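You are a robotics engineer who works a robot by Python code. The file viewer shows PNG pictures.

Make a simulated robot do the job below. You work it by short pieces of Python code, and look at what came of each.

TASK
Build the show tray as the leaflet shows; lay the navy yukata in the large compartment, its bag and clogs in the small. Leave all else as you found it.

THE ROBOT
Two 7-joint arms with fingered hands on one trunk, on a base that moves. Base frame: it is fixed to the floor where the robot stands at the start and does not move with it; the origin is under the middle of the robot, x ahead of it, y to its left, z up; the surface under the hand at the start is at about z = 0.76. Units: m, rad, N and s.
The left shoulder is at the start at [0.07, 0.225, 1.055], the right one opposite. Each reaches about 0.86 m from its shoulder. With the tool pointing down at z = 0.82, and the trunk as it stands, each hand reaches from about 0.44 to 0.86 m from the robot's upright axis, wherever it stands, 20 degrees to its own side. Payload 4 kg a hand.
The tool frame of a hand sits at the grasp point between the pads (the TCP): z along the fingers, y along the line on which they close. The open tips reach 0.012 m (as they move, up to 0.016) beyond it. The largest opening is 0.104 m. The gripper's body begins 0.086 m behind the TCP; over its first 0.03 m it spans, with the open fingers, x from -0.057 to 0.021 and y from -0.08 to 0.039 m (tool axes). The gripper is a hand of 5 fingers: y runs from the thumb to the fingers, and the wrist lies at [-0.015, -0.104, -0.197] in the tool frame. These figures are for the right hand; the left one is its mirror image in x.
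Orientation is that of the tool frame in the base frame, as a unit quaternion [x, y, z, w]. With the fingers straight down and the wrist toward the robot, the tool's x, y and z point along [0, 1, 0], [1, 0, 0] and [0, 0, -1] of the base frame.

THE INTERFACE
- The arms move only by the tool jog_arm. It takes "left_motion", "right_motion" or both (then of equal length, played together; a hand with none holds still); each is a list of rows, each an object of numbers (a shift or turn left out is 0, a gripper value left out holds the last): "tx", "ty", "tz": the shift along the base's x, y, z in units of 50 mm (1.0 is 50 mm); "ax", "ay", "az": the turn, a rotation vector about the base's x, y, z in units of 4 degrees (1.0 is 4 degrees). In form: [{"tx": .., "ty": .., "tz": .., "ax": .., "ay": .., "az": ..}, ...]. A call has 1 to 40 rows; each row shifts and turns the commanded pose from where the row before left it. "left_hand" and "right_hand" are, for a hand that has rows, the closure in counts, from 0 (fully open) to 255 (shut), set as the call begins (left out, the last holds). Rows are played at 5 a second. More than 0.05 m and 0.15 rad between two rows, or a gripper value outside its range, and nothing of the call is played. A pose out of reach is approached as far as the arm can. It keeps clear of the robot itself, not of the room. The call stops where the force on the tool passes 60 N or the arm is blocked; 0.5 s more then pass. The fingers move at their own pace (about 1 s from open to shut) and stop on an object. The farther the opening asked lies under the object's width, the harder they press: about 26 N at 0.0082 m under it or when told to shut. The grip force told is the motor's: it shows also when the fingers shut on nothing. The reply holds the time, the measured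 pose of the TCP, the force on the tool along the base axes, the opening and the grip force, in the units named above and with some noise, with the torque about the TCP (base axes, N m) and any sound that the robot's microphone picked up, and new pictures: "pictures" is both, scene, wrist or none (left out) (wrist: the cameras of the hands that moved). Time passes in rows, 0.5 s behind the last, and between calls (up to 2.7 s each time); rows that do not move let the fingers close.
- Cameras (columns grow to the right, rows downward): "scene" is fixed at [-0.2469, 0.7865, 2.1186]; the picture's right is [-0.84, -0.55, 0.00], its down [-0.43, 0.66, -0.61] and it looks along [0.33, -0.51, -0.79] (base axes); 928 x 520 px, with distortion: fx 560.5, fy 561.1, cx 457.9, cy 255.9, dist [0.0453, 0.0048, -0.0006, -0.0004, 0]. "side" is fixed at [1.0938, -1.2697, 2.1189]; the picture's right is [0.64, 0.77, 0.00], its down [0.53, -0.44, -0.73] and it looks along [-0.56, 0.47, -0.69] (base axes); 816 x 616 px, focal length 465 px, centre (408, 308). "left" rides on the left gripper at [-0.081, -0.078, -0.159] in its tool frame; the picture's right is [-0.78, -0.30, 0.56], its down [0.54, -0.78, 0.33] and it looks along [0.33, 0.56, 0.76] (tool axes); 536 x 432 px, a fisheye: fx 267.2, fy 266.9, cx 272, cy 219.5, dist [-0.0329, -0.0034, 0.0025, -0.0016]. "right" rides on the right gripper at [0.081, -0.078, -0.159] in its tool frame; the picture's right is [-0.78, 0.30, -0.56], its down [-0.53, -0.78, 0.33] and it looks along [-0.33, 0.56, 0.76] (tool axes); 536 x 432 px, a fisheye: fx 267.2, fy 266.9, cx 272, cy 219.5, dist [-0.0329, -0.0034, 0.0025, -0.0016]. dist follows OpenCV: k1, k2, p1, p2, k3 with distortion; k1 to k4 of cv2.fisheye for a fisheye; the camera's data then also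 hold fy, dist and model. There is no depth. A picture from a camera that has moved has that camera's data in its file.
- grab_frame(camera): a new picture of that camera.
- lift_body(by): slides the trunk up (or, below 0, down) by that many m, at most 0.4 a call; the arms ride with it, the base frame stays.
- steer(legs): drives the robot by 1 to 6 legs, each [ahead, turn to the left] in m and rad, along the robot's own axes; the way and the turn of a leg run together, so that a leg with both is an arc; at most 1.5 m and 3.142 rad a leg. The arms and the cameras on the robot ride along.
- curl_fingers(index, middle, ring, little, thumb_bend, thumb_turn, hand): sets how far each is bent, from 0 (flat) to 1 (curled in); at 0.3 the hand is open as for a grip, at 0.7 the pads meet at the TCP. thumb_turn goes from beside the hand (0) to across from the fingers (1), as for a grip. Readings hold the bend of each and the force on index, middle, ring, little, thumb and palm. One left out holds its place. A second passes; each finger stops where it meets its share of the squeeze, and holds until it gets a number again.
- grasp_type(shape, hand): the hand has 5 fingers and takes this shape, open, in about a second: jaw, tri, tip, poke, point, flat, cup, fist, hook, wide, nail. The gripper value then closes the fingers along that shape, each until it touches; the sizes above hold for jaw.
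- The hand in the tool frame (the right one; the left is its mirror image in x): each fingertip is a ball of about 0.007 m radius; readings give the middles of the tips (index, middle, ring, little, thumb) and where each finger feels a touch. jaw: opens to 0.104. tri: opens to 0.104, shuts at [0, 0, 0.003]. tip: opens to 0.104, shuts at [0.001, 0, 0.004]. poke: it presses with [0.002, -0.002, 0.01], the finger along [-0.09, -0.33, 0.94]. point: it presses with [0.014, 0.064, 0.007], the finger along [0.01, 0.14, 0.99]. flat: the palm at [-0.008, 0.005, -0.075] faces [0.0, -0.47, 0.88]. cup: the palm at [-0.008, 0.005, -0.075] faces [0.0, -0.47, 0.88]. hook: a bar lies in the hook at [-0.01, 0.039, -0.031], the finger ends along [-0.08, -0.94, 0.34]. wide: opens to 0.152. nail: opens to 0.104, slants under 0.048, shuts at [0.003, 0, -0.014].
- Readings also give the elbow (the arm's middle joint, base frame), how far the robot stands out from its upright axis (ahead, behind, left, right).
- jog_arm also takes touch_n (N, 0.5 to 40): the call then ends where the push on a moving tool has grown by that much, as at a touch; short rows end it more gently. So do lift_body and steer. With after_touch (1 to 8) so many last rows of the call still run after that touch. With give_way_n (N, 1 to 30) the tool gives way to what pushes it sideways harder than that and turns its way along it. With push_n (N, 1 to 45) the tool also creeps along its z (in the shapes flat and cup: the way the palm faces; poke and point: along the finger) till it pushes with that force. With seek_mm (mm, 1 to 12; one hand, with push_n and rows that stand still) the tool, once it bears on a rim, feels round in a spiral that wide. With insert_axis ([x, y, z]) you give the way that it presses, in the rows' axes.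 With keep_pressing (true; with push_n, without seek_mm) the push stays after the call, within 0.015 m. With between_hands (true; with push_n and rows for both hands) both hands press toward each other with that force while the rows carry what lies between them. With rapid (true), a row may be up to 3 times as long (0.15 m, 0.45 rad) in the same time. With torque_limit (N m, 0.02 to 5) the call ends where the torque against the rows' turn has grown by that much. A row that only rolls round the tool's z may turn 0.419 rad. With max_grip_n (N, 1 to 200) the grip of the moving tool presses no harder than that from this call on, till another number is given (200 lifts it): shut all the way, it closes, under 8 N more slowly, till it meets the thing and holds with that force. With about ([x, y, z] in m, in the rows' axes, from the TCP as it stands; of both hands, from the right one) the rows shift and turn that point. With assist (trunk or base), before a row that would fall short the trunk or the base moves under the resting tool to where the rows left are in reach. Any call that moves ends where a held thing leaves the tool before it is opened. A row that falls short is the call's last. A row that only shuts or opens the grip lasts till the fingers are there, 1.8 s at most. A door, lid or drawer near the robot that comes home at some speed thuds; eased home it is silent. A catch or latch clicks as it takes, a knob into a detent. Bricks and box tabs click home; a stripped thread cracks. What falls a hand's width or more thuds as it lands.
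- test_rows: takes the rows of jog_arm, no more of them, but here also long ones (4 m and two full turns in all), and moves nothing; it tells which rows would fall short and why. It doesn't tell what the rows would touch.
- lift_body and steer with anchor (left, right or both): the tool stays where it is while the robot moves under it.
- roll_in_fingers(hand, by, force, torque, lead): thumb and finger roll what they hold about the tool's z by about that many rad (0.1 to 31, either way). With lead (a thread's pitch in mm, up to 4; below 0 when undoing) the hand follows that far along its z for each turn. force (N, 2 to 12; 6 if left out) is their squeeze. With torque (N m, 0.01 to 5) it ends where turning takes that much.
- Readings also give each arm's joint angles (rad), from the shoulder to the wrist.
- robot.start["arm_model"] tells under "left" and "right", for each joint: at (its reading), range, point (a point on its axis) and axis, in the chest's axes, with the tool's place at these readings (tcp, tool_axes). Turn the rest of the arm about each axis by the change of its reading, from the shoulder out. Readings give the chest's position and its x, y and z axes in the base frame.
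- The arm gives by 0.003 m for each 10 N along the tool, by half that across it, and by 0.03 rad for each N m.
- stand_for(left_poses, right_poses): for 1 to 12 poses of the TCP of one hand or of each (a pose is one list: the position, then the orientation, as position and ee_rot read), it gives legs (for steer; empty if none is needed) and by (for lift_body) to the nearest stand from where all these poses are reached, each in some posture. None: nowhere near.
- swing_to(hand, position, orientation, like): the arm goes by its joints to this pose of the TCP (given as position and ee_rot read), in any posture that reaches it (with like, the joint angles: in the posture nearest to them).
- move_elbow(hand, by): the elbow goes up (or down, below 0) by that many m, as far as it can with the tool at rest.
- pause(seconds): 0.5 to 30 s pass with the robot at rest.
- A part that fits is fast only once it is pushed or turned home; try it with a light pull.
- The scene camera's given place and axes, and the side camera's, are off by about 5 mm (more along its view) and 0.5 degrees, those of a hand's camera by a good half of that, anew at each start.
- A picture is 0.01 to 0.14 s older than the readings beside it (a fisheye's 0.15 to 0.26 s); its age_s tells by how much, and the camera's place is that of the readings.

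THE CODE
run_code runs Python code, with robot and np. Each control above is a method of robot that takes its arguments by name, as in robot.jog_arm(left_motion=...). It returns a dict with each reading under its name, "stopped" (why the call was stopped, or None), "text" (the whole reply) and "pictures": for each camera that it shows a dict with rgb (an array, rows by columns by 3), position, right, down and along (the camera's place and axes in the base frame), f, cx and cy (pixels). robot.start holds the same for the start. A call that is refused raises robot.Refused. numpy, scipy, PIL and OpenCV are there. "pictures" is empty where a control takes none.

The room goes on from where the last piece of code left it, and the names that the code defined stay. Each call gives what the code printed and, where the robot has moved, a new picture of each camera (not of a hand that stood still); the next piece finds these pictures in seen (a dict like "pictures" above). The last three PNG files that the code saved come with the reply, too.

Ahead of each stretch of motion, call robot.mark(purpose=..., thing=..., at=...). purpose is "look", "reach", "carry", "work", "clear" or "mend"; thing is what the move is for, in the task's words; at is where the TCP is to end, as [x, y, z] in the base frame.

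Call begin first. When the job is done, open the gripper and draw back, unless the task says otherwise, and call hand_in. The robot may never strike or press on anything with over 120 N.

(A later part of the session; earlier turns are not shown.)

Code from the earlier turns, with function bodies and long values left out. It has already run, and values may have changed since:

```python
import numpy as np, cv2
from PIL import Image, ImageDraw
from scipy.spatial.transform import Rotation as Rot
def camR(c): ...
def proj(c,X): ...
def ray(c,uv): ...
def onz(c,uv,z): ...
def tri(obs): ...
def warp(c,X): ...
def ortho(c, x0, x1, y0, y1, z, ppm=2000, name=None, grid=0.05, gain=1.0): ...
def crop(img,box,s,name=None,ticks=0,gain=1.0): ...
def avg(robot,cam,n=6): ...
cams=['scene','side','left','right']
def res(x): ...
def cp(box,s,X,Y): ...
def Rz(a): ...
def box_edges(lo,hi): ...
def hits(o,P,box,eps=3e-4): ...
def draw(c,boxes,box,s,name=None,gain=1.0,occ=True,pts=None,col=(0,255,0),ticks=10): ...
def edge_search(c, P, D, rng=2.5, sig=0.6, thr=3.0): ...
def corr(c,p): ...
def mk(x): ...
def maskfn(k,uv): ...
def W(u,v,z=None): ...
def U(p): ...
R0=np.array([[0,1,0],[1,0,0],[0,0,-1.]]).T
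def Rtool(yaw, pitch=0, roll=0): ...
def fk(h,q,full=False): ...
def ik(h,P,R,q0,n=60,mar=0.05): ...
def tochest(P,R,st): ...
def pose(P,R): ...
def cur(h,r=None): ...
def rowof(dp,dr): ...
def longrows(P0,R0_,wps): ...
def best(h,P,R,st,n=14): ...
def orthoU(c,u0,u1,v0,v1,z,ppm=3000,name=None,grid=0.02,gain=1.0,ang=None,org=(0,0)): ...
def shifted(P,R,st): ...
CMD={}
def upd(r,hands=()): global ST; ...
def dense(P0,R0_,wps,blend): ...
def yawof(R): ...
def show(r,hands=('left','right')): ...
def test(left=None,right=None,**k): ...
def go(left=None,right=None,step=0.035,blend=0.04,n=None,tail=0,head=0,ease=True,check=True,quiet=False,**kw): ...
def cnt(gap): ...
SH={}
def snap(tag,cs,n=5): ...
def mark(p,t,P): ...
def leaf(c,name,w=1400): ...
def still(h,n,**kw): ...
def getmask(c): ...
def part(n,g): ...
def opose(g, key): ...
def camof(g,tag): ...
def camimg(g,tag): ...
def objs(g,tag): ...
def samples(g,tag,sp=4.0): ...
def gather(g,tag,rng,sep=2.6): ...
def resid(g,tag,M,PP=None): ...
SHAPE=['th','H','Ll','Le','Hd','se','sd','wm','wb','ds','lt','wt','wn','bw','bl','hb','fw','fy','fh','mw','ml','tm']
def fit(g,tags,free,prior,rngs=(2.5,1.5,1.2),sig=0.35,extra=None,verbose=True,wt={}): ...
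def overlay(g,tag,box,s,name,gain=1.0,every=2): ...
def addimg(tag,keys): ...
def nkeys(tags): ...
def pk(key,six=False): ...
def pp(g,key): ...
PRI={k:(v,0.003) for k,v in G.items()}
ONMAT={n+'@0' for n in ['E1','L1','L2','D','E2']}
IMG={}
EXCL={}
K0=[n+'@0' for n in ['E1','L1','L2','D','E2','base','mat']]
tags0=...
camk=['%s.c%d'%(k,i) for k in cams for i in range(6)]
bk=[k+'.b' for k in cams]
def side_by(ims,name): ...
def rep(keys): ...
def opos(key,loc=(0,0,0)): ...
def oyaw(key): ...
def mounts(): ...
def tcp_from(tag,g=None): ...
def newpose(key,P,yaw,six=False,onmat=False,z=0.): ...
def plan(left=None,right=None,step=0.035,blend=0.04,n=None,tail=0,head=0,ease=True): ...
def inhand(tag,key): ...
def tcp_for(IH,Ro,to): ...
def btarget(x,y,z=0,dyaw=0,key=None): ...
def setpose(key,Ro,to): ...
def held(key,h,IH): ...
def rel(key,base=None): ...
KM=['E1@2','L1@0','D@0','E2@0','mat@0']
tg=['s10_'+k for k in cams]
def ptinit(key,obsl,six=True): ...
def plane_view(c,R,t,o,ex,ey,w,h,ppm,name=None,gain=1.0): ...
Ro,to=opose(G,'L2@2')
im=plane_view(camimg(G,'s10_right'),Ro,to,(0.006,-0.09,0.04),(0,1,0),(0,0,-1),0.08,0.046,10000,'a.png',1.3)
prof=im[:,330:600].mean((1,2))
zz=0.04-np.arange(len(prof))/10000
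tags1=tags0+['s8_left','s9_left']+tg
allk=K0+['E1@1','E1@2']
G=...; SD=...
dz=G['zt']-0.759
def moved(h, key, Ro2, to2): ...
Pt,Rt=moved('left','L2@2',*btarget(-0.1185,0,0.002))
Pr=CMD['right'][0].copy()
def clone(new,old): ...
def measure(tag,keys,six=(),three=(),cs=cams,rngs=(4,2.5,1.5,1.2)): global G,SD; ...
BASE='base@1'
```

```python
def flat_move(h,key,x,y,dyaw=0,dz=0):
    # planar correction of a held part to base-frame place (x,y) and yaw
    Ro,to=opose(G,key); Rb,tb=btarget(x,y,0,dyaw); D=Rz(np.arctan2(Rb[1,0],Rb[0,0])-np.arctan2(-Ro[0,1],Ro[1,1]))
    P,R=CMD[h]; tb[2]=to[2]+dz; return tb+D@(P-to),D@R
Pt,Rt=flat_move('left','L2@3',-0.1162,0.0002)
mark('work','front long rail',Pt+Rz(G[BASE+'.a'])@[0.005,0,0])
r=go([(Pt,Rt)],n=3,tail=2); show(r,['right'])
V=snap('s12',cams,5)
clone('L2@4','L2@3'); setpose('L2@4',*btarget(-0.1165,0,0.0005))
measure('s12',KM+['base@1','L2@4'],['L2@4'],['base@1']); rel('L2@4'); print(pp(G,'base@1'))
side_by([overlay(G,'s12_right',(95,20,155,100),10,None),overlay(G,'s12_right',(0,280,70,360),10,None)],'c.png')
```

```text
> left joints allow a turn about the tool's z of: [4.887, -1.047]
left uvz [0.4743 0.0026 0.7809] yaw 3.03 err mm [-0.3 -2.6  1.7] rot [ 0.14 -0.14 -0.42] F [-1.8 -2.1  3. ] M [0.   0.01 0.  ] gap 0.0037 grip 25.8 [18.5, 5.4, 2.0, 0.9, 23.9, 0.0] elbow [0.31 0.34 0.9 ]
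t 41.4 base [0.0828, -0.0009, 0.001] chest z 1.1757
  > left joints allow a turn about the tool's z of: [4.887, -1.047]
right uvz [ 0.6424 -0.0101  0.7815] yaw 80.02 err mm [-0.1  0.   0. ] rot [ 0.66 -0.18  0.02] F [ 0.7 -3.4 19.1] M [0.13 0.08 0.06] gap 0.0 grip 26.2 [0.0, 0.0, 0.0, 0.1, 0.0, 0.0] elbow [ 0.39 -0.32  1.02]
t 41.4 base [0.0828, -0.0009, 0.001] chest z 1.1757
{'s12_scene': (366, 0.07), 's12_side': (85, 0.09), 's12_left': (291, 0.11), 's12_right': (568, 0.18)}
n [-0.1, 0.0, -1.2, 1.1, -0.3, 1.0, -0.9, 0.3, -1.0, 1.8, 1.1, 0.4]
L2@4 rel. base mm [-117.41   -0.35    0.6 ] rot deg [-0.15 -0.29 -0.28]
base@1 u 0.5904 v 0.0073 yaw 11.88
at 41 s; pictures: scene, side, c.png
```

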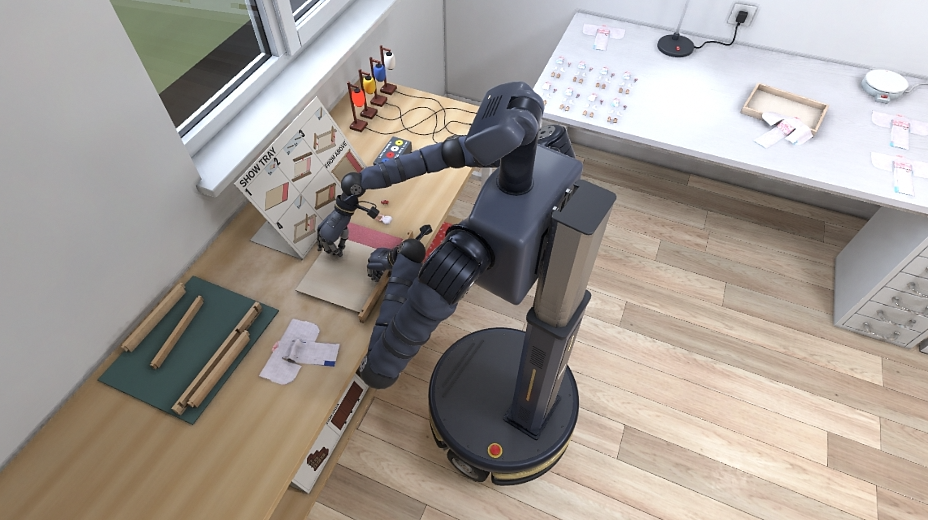

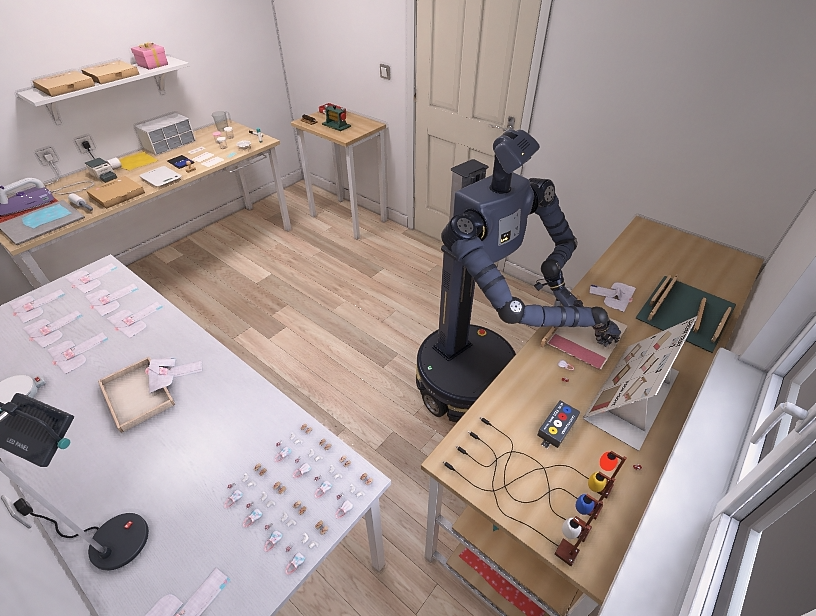

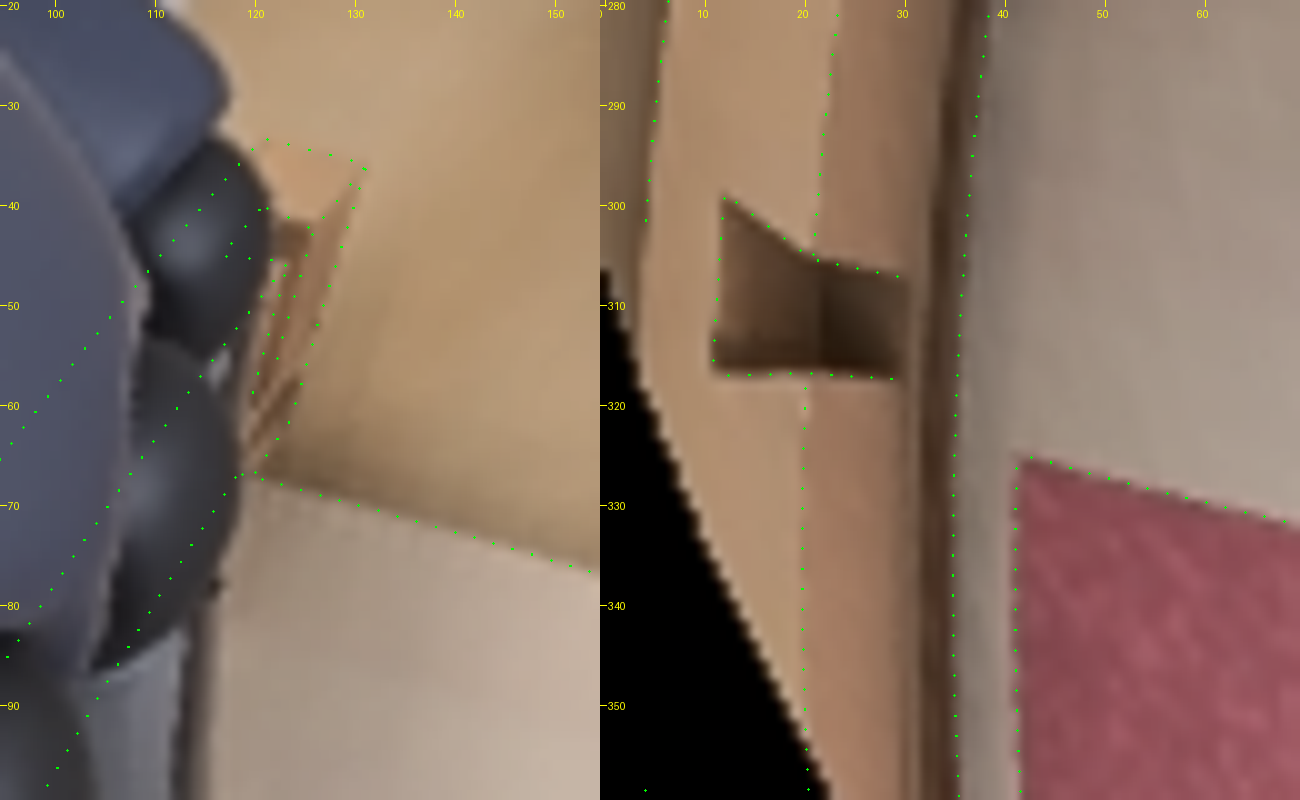

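```python
Pt,Rt=flat_move('left','L2@4',-0.1095,-0.0003,-0.1)
keep=CMD['left']
r=go([(Pt,Rt)],n=8,ease=False,tail=2,touch_n=12); show(r,['right'])
V=snap('s13',cams,5)
d=Rz(-G[BASE+'.a'])@(cur('left')[0]-cur('left',SH['s12_left']['st'])[0]); print(d)
setpose('L2@5',*btarget(-0.1174+d[0]*0.9,0,0.0005))
measure('s13',KM+['base@1','L2@5'],['L2@5'],['base@1']); rel('L2@5'); print(pp(G,'base@1'))
side_by([overlay(G,'s13_right',(95,20,155,100),10,None),overlay(G,'s13_right',(0,280,70,360),10,None)],'c.png')
```

```text
> left joints allow a turn about the tool's z of: [4.887, -1.047]
left uvz [0.4801 0.0044 0.7824] yaw 3.35 err mm [-2.5 -1.1  3.2] rot [-0.12  0.39 -0.29] F [-5.2 -0.7  3.5] M [0.04 0.05 0.  ] gap 0.0037 grip 26.0 [15.3, 8.0, 1.8, 0.7, 25.5, 0.0] elbow [0.31 0.33 0.91]
t 43.6 base [0.0828, -0.0009, 0.001] chest z 1.1759
  > left joints allow a turn about the tool's z of: [4.887, -1.047]
right uvz [ 0.6425 -0.0101  0.7815] yaw 80.02 err mm [0. 0. 0.] rot [ 0.63 -0.29  0.02] F [ 1.5 -2.5 18.9] M [0.07 0.1  0.02] gap 0.0 grip 26.1 [0.0, 0.0, 0.0, 0.0, 0.0, 0.0] elbow [ 0.39 -0.32  1.02]
t 43.6 base [0.0828, -0.0009, 0.001] chest z 1.1759
[0.0058 0.0016 0.0015]
{'s13_scene': (367, 0.07), 's13_side': (85, 0.09), 's13_left': (300, 0.12), 's13_right': (524, 0.17)}
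n [-0.2, 0.2, -1.6, -0.0, 1.0, -1.0, -0.9, 0.5, -0.9, 1.3, 1.2, 0.5]
L2@5 rel. base mm [-111.07    0.08    0.72] rot deg [-0.19  0.29 -0.04]
base@1 u 0.5904 v 0.0072 yaw 11.91
at 44 s; pictures: scene, left, side, c.png
```

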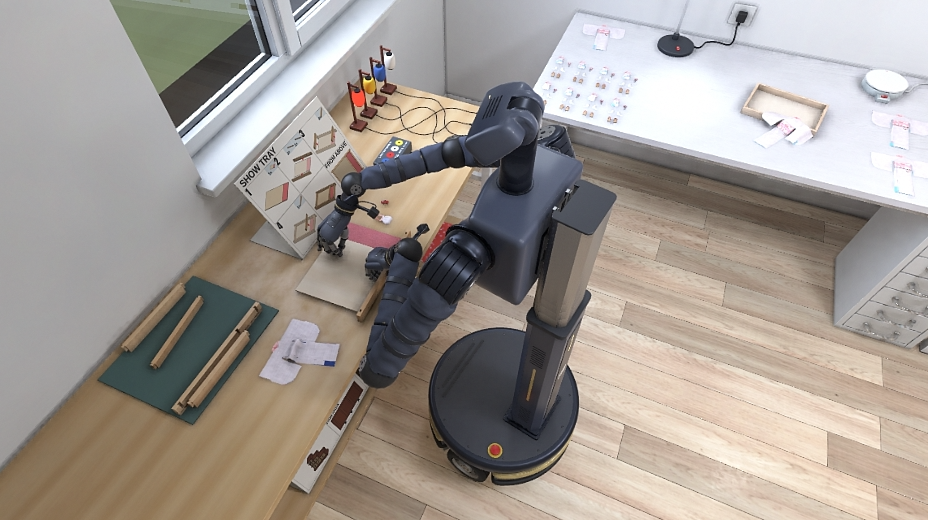

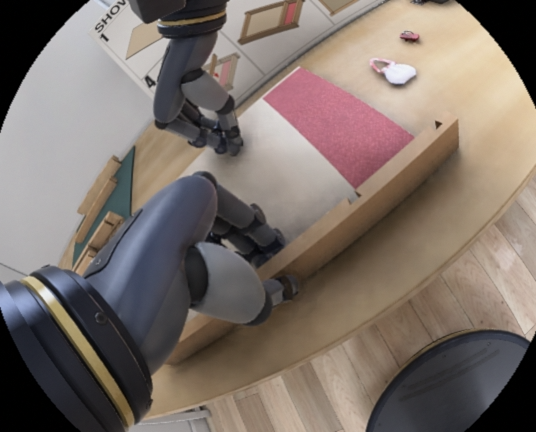

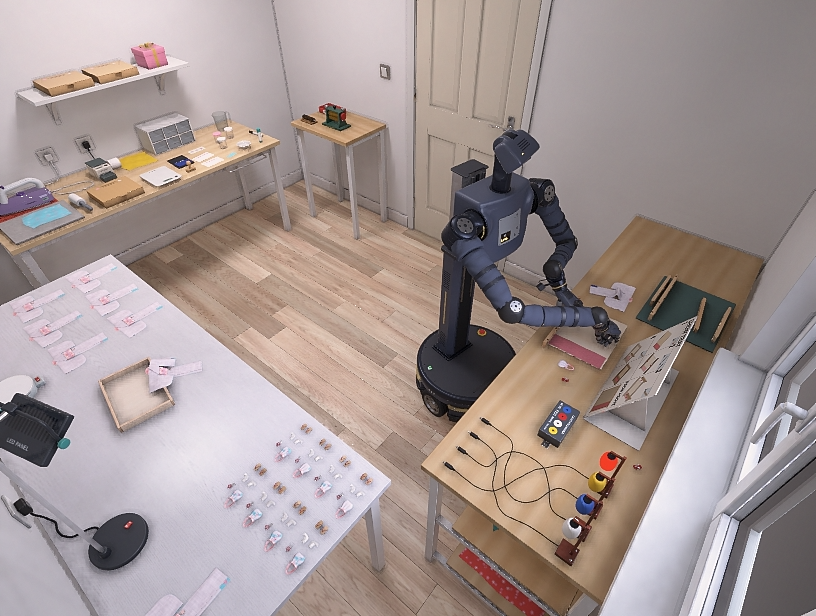

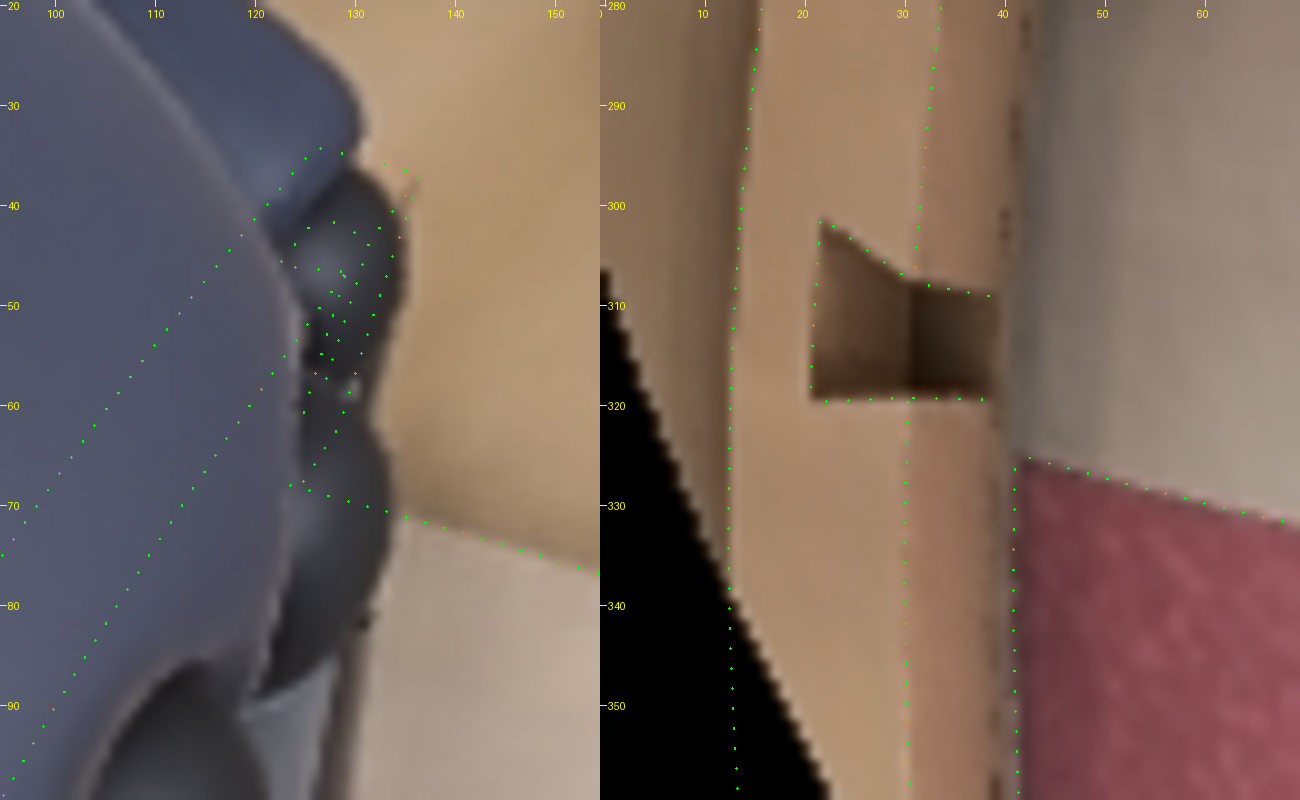

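```python
ex=Rz(G[BASE+'.a'])@np.array([1.,0,0]); ey=Rz(G[BASE+'.a'])@np.array([0,1.,0]); ez=np.array([0,0,1.])
def nudge(h,dp,n=3,**kw):
    P,R=CMD[h]; w=[(P+dp,R)]
    r=go(**{h:w},n=n,ease=False,check=False,**kw)
    if r.get('stopped'): CMD[h]=(CMD[h][0],R)
    return r
r=nudge('left',ex*0.003,4,tail=2,touch_n=14); show(r,['right'])
V=snap('s14',['left','right'],4); clone('L2@6','L2@5')
measure('s14',KM+['base@1','L2@6'],['L2@6'],[],cs=['left','right']); rel('L2@6')
```

```text
> left joints allow a turn about the tool's z of: [4.887, -1.047]
left uvz [0.4811 0.0043 0.7816] yaw 3.51 err mm [-4.4 -1.4  2.4] rot [-0.1   0.56 -0.13] F [-8.8  1.3  5. ] M [-0.01  0.1   0.04] gap 0.0041 grip 26.0 [13.1, 3.1, 1.7, 0.0, 25.9, 0.1] elbow [0.31 0.33 0.9 ]
t 45.3 base [0.0828, -0.0009, 0.001] chest z 1.1759
  > left joints allow a turn about the tool's z of: [4.887, -1.047]
right uvz [ 0.6423 -0.0103  0.7815] yaw 80.02 err mm [-0.1 -0.2  0. ] rot [ 0.85 -0.35  0.02] F [ 2.8 -2.7 18.5] M [ 0.11  0.09 -0.01] gap 0.0 grip 26.1 [0.0, 0.0, 0.0, 0.0, 0.0, 0.0] elbow [ 0.39 -0.32  1.02]
t 45.3 base [0.0828, -0.0009, 0.001] chest z 1.1759
{'s14_left': (302, 0.11), 's14_right': (522, 0.16)}
n [-1.1, -0.3, 0.6, 0.9, 1.7, 1.2, 0.3, -0.3, -0.4, 0.5, 0.7, 2.3]
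L2@6 rel. base mm [-111.47    0.01    0.63] rot deg [-0.17  1.5  -0.11]
at 45 s; pictures: scene, side
```

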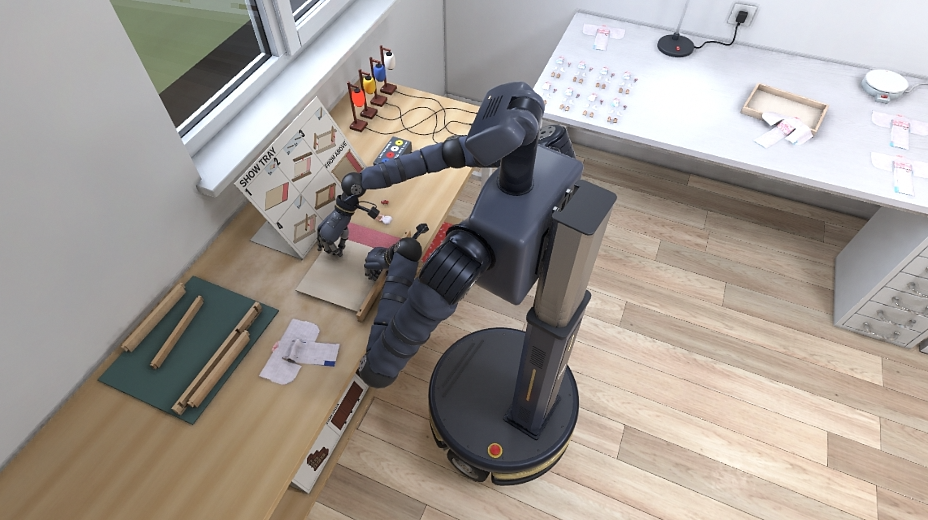

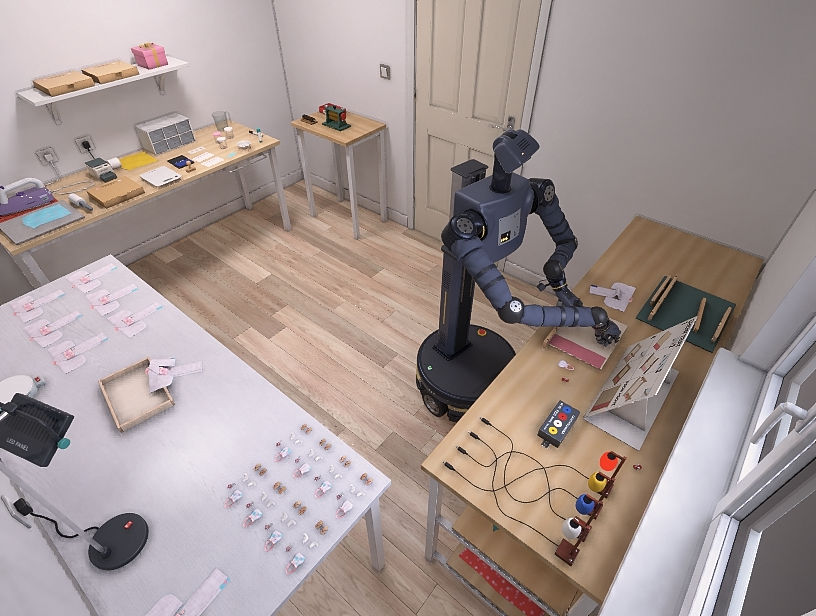

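```python
r=nudge('left',-ex*0.0065+ez*0.0005,5,tail=2); show(r,['right'])
V=snap('s15',['left','right'],4); clone('L2@7','L2@5')
measure('s15',KM+['base@1','L2@7'],['L2@7'],[],cs=['left','right']); rel('L2@7')
side_by([overlay(G,'s14_right',(0,280,70,360),10,None),overlay(G,'s15_right',(0,280,70,360),10,None)],'c.png')
```

```text
> left joints allow a turn about the tool's z of: [4.887, -1.047]
left uvz [0.4802 0.0052 0.7813] yaw 3.68 err mm [ 1.1 -0.2  1.6] rot [-0.01  0.05  0.04] F [-0.8  1.   2.9] M [ 0.03 -0.01  0.03] gap 0.0041 grip 25.7 [18.3, 4.2, 2.4, 0.1, 23.5, 0.1] elbow [0.31 0.34 0.9 ]
t 46.9 base [0.0828, -0.0009, 0.001] chest z 1.1759
  > left joints allow a turn about the tool's z of: [4.887, -1.047]
right uvz [ 0.6423 -0.01    0.7815] yaw 80.13 err mm [-0.2  0.   0. ] rot [ 0.77 -0.21  0.13] F [ 0.6 -1.9 20.4] M [ 0.1   0.08 -0.03] gap 0.0 grip 25.9 [0.0, 0.0, 0.1, 0.0, 0.0, 0.0] elbow [ 0.39 -0.32  1.02]
t 46.9 base [0.0828, -0.0009, 0.001] chest z 1.1759
{'s15_left': (300, 0.12), 's15_right': (529, 0.17)}
n [-0.7, -0.7, 0.2, 0.6, 0.8, 0.1, 0.0, 0.2, -0.1, 0.9, 0.0, 0.5]
L2@7 rel. base mm [-111.42   -1.16    0.16] rot deg [-0.21  0.16 -0.13]
at 47 s; pictures: scene, side, c.png
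```

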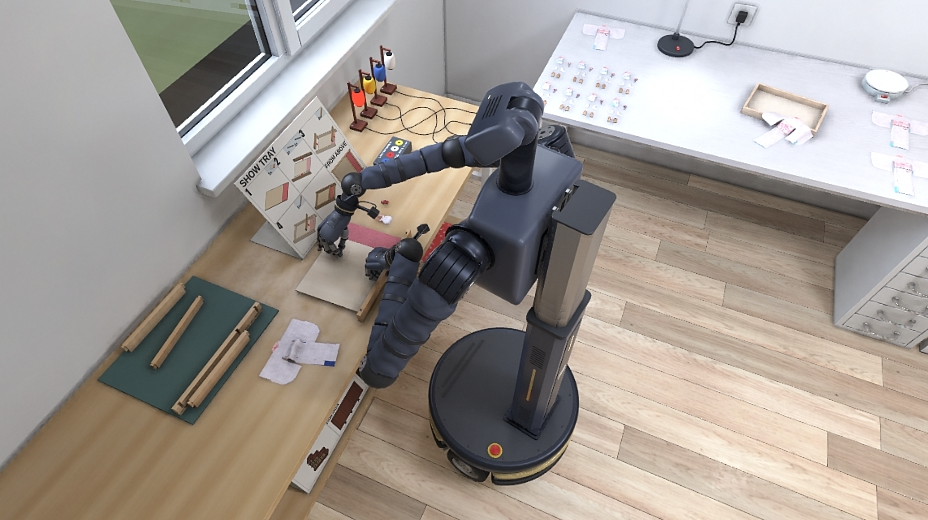

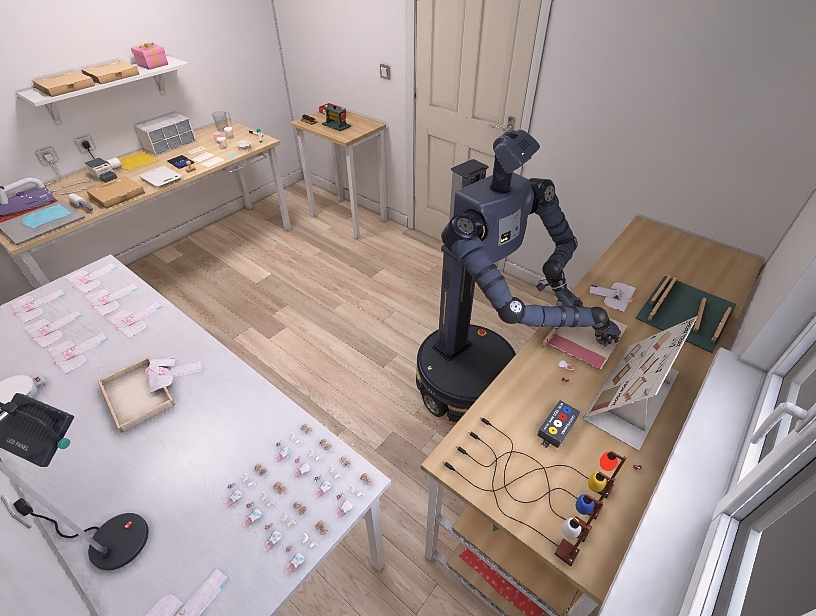

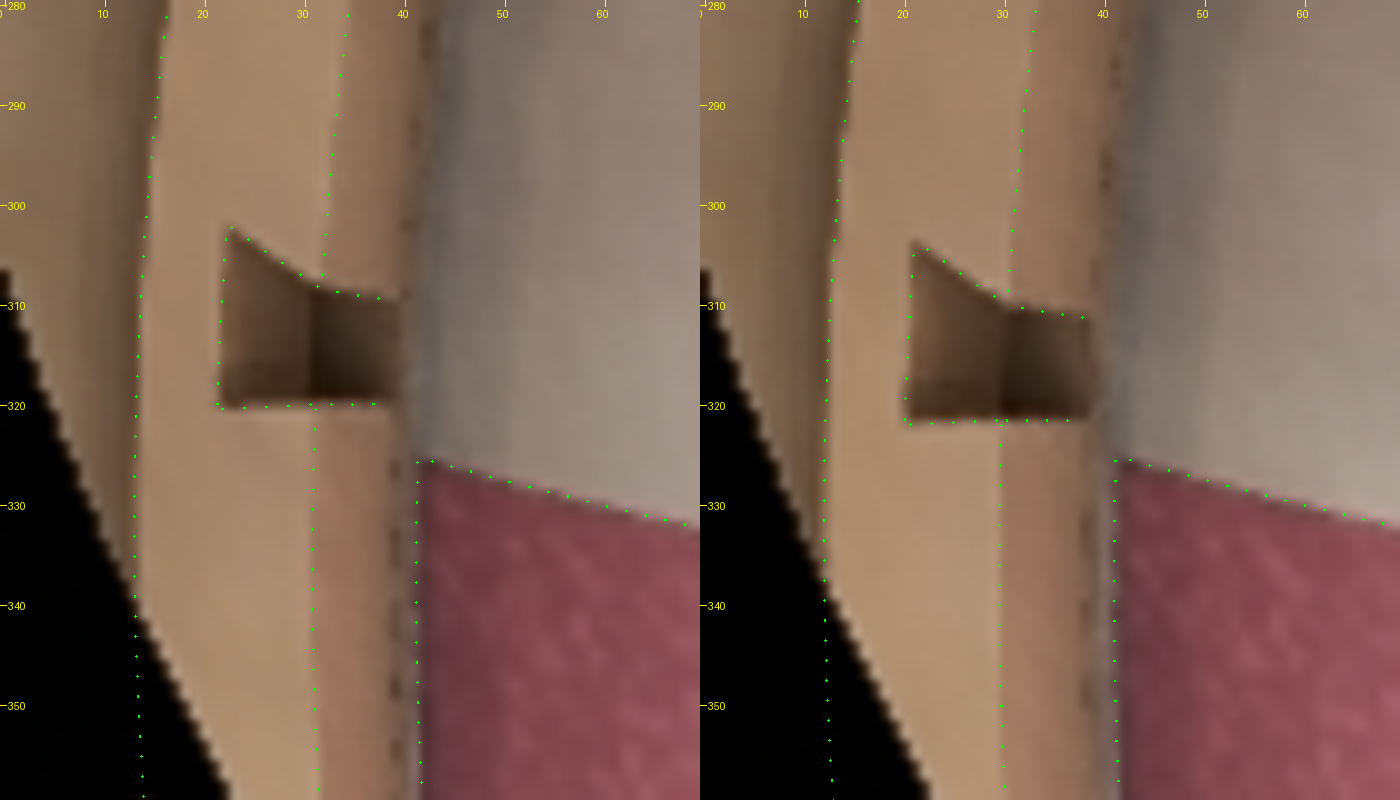

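```python
r=nudge('left',ey*0.0015+ex*0.001+ez*0.0008,3,tail=2)
V=snap('s16',['left','right'],4); clone('L2@8','L2@5')
measure('s16',KM+['base@1','L2@8'],['L2@8'],[],cs=['left','right']); rel('L2@8')
```

```text
> left joints allow a turn about the tool's z of: [4.887, -1.047]
left uvz [0.4802 0.0071 0.7811] yaw 3.60 err mm [0.2 0.1 0.6] rot [-0.14  0.24 -0.05] F [-3.2 -0.8  2.6] M [0.03 0.   0.02] gap 0.0041 grip 26.1 [17.7, 3.9, 2.6, 0.0, 24.7, 0.0] elbow [0.31 0.34 0.91]
t 48.6 base [0.0828, -0.0009, 0.001] chest z 1.1759
{'s16_left': (308, 0.12), 's16_right': (527, 0.16)}
n [-0.2, -0.4, -1.2, 0.3, 1.3, 0.8, 0.1, 0.2, 0.0, 0.6, 0.6, 0.3]
L2@8 rel. base mm [-111.83    0.41    0.54] rot deg [-0.18  0.27 -0.34]
at 49 s; pictures: scene, side
```

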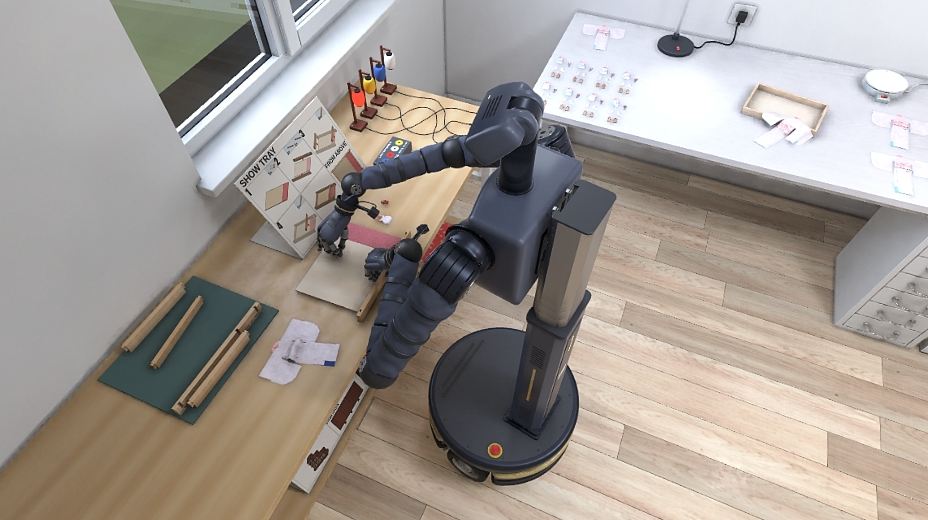

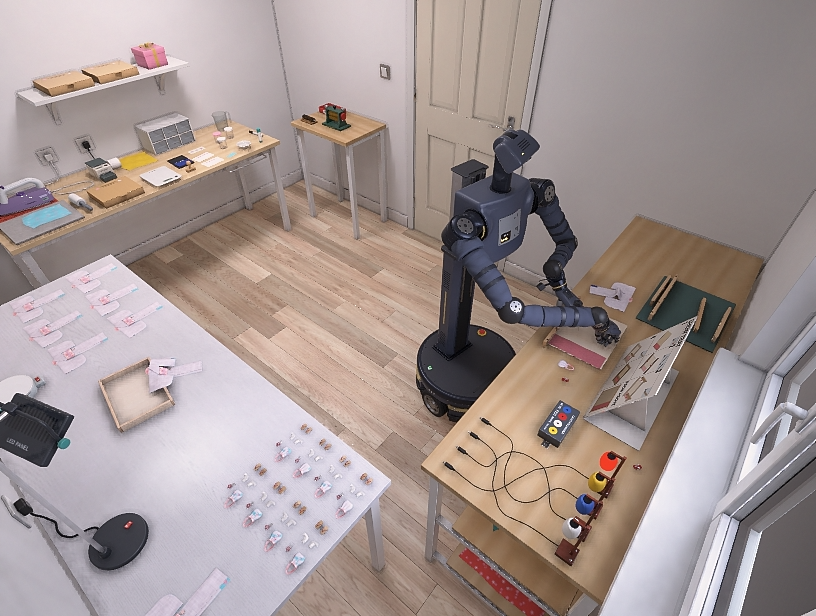

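```python
P,R=CMD['left']
r=go([(P-ey*0.0006,Rz(np.radians(0.6))@R)],n=2,check=False)
print(r['left_bend'])
mark('clear','front long rail',P+[0,0,0.05])
r=robot.curl_fingers(index=0.56,middle=0.56,ring=0.56,little=0.56,hand='left'); upd(r); show(r,['left']); print(r['left_bend'],r['left_fingertips'])
V=snap('s17',['left','right'],4); clone('L2@9','L2@5')
measure('s17',KM+['base@1','L2@9'],['L2@9'],[],cs=['left','right']); rel('L2@9')
overlay(G,'s17_right',(0,0,200,432),3.3,'b.png',1.1)
```

```text
> left joints allow a turn about the tool's z of: [4.887, -1.047]
left uvz [0.4803 0.0068 0.7811] yaw 4.17 err mm [0.2 0.5 0.6] rot [-0.18  0.08 -0.08] F [-3.   0.   2.8] M [-0.01  0.01  0.03] gap 0.0041 grip 25.8 [16.5, 3.9, 3.0, 0.0, 25.0, 0.0] elbow [0.31 0.34 0.9 ]
t 49.1 base [0.0828, -0.0009, 0.001] chest z 1.1759
[0.69, 0.7, 0.7, 0.71, 0.66, 1.0]
left uvz [0.4807 0.0067 0.7806] yaw 4.17 err mm [0.6 0.3 0.1] rot [-0.18  0.08 -0.08] F [-1.5 -0.1  3.1] M [ 0.02 -0.03  0.  ] gap 0.0251 grip 1.8 [0.5, 1.2, 0.1, 0.1, 1.7, 0.1] elbow [0.31 0.34 0.9 ]
t 50.3 base [0.0828, -0.0009, 0.001] chest z 1.1759
[0.56, 0.57, 0.57, 0.56, 0.65, 1.0] [[-0.0048, 0.0249, 0.0039], [0.0106, 0.0243, 0.0043], [0.0278, 0.025, 0.0006], [0.0431, 0.0282, -0.0128], [-0.001, -0.0153, 0.003]]
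{'s17_left': (312, 0.12), 's17_right': (529, 0.16)}
n [-0.3, -0.1, -0.1, 1.0, -1.5, 0.1, 0.1, 0.2, -0.1, 0.9, 0.1, 0.5]
L2@9 rel. base mm [-111.39    0.32    0.32] rot deg [-0.22  1.06 -0.08]
at 50 s; pictures: scene, left, side, b.png
```

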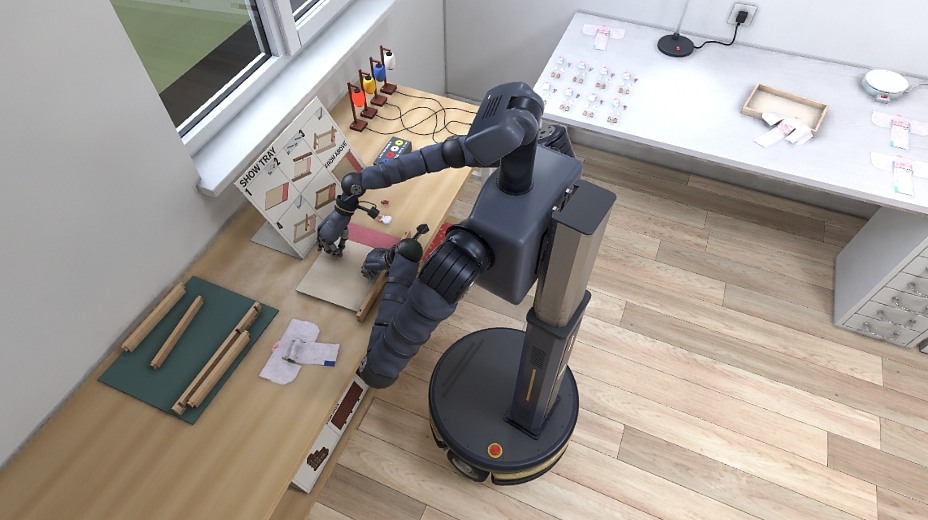

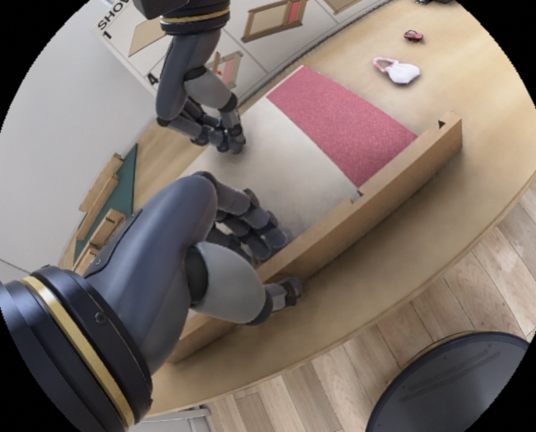

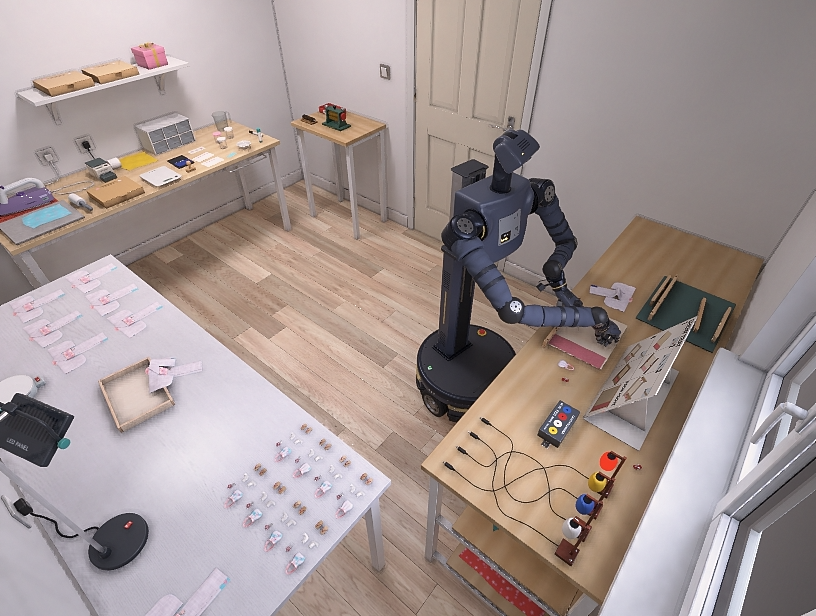

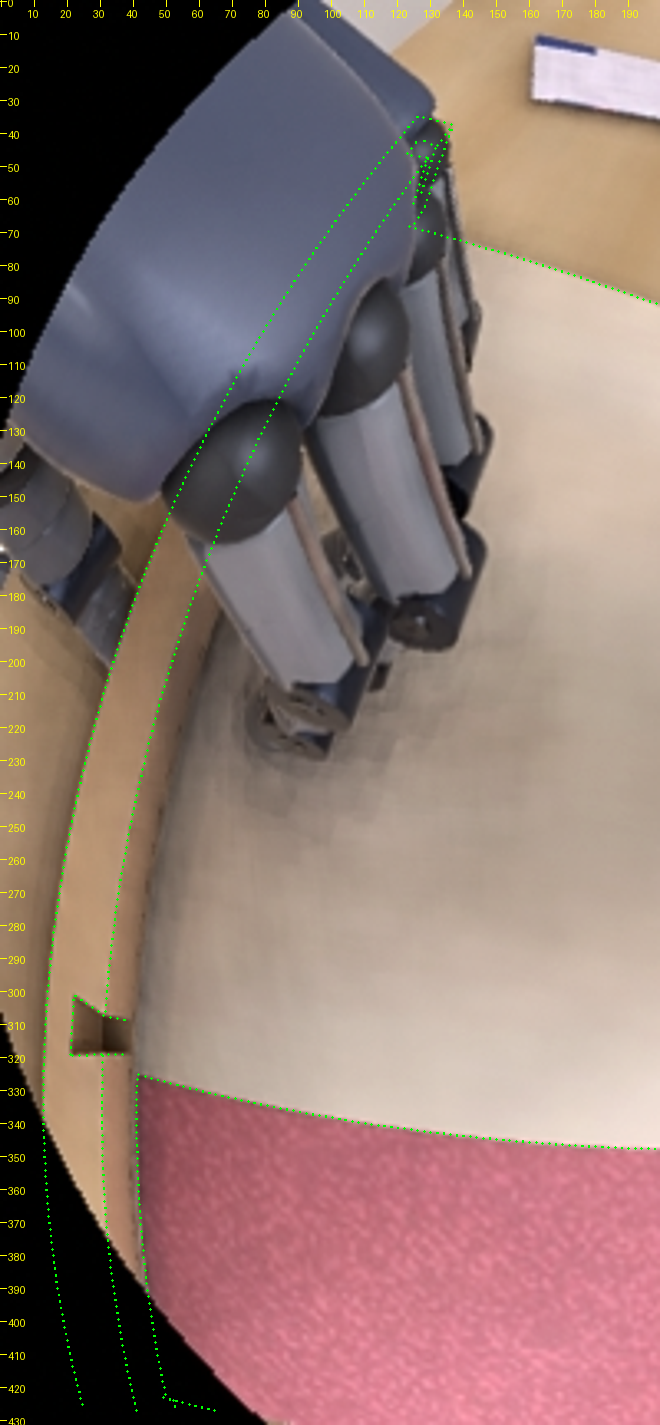

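```python
IHs=inhand('s16_left','L2@8'); Pg,Rg=tcp_for(IHs,np.eye(3),np.zeros(3)); print(IHs[0],Pg,np.degrees(Rot.from_matrix(Rg@R0.T).as_rotvec()))
def grasp_pose(key,y=0,h=0.0235,dyaw=-9.0,pitch=None):
    Ro,to=opose(G,key); a=np.degrees(np.arctan2(-Ro[0,1],Ro[1,1]))
    return to+Rz(np.radians(a))@np.array([0,y,h]),Rz(np.radians(a))@Rot.from_euler('y',-2.5,degrees=True).as_matrix()@Rtool(dyaw)
CMD['left']=(cur('left')[0],CMD['left'][1]); CMD['right']=(cur('right')[0],CMD['right'][1])
P,R=CMD['left']
Pg,Rg=grasp_pose('L1@0',-0.111); print(U(Pg))
wl=[(P-ex*0.005+ez*0.003,R),(P-ex*0.005+ez*0.06,R),(W(.55,.2,.86),Rg),(Pg+[0,0,0.065],Rg),(Pg+[0,0,0.035],Rg)]
print(test(wl,blend=0.025))
Ph=btarget(-0.062,-0.06,0.024)[1]; Rh=Rtool(52)
# trial: right hand at its new hold, left hand at the back rail's place
Pl,Rl=tcp_for(IHs,*btarget(0.118,0,0))
rows=dict(left_motion=longrows(*CMD['left'],[(P+ez*.07,R),(W(.55,.25,.86),Rl),(W(.55,.25,.86),Rl),(Pl+ez*.06,Rl),(Pl,Rl)]),right_motion=longrows(*CMD['right'],[CMD['right'],(CMD['right'][0]+ez*.02,CMD['right'][1]),(Ph,Rh),(Ph,Rh),(Ph,Rh)]))
print(robot.test_rows(**rows)['text'][:400])
```

```text
[-0.0008 -0.0022  0.0229] [0.0014 0.0012 0.023 ] [-1.6132 -2.4912 -7.9639]
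[0.7503 0.3026 0.7887]
every row is in reach
every row is in reach
left fingertips at the last pose, as now bent (base frame): [[0.723, 0.134, 0.779], [0.722, 0.15, 0.778], [0.719, 0.167, 0.781], [0.722, 0.182, 0.795], [0.683, 0.135, 0.778]]
right fingertips at the last pose, as now bent (base frame): [[0.528, 0.044, 0.766], [0.539, 0.034, 0.767], [0.555, 0.025, 0.77], [0.589, 0.043, 0.781], [0.531, 0.037, 0.769]]
at 50 s; pictures: scene, side
```

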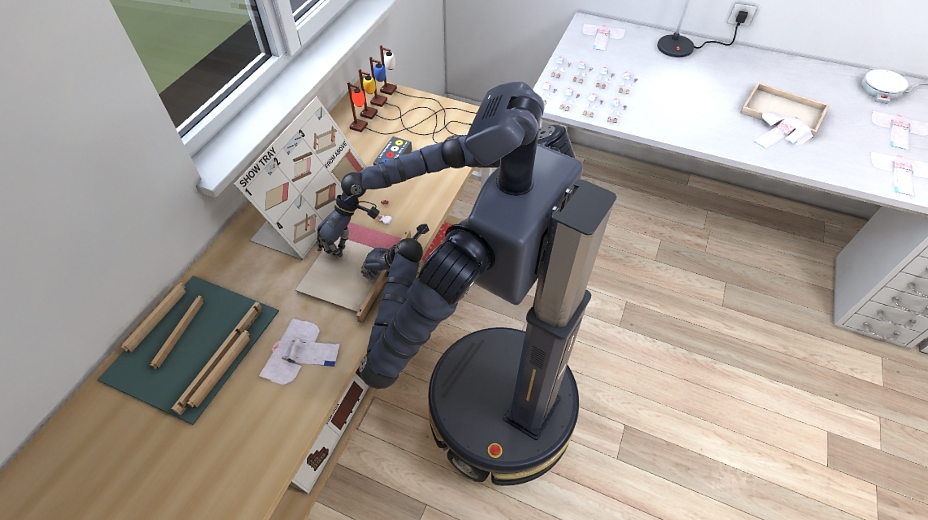

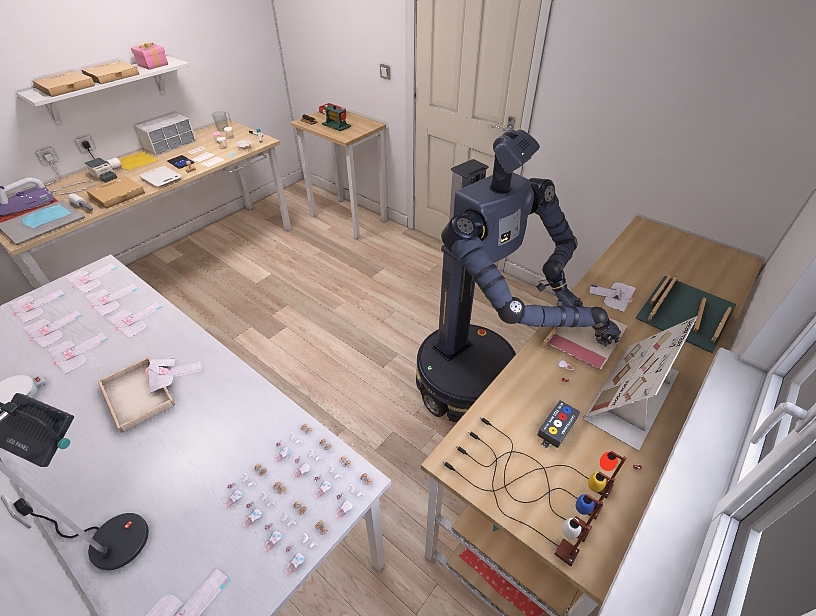

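```python
wl=[(P-ex*0.002+ez*0.012,R),(P-ex*0.002+ez*0.065,R),(W(.55,.2,.86),Rg),(Pg+[0,0,0.065],Rg),(Pg+[0,0,0.035],Rg)]
mark('reach','back long rail',Pg)
r=go(wl,blend=0.025,left_hand=cnt(0.034),head=1,tail=2)
V=snap('s18',cams,6); clone('L2@10','L2@5')
measure('s18',KM+['base@1','L2@10'],['L2@10'],[]); rel('L2@10')
print(U(tcp_from('s18_left')[0]))
overlay(G,'s18_left',(140,60,536,432),3.4,'a.png',1.2); overlay(G,'s18_right',(0,0,200,432),3.3,'b.png',1.1)
```

```text
> left joints allow a turn about the tool's z of: [1.396, -2.443]
left uvz [0.7506 0.3017 0.8239] yaw 0.97 err mm [ 0.3 -0.9  0.2] rot [-0.11 -0.11 -0.02] F [0.5 0.8 0.4] M [-0.03 -0.05  0.03] gap 0.0339 grip 0.0 [0.0, 0.1, 0.0, 0.1, 0.1, 0.0] elbow [0.35 0.44 1.03]
t 55.1 base [0.0828, -0.0009, 0.001] chest z 1.1774
{'s18_scene': (354, 0.07), 's18_side': (74, 0.1), 's18_left': (429, 0.13), 's18_right': (602, 0.12)}
n [-1.1, 0.6, -0.1, 1.3, -0.3, -1.2, 0.2, 0.3, 0.0, 1.1, 0.4, 0.7]
L2@10 rel. base mm [-110.73    0.37    0.21] rot deg [-0.18 -0.73 -0.03]
[0.7498 0.3025 0.8239]
at 55 s; pictures: scene, left, side, a.png, b.png
```

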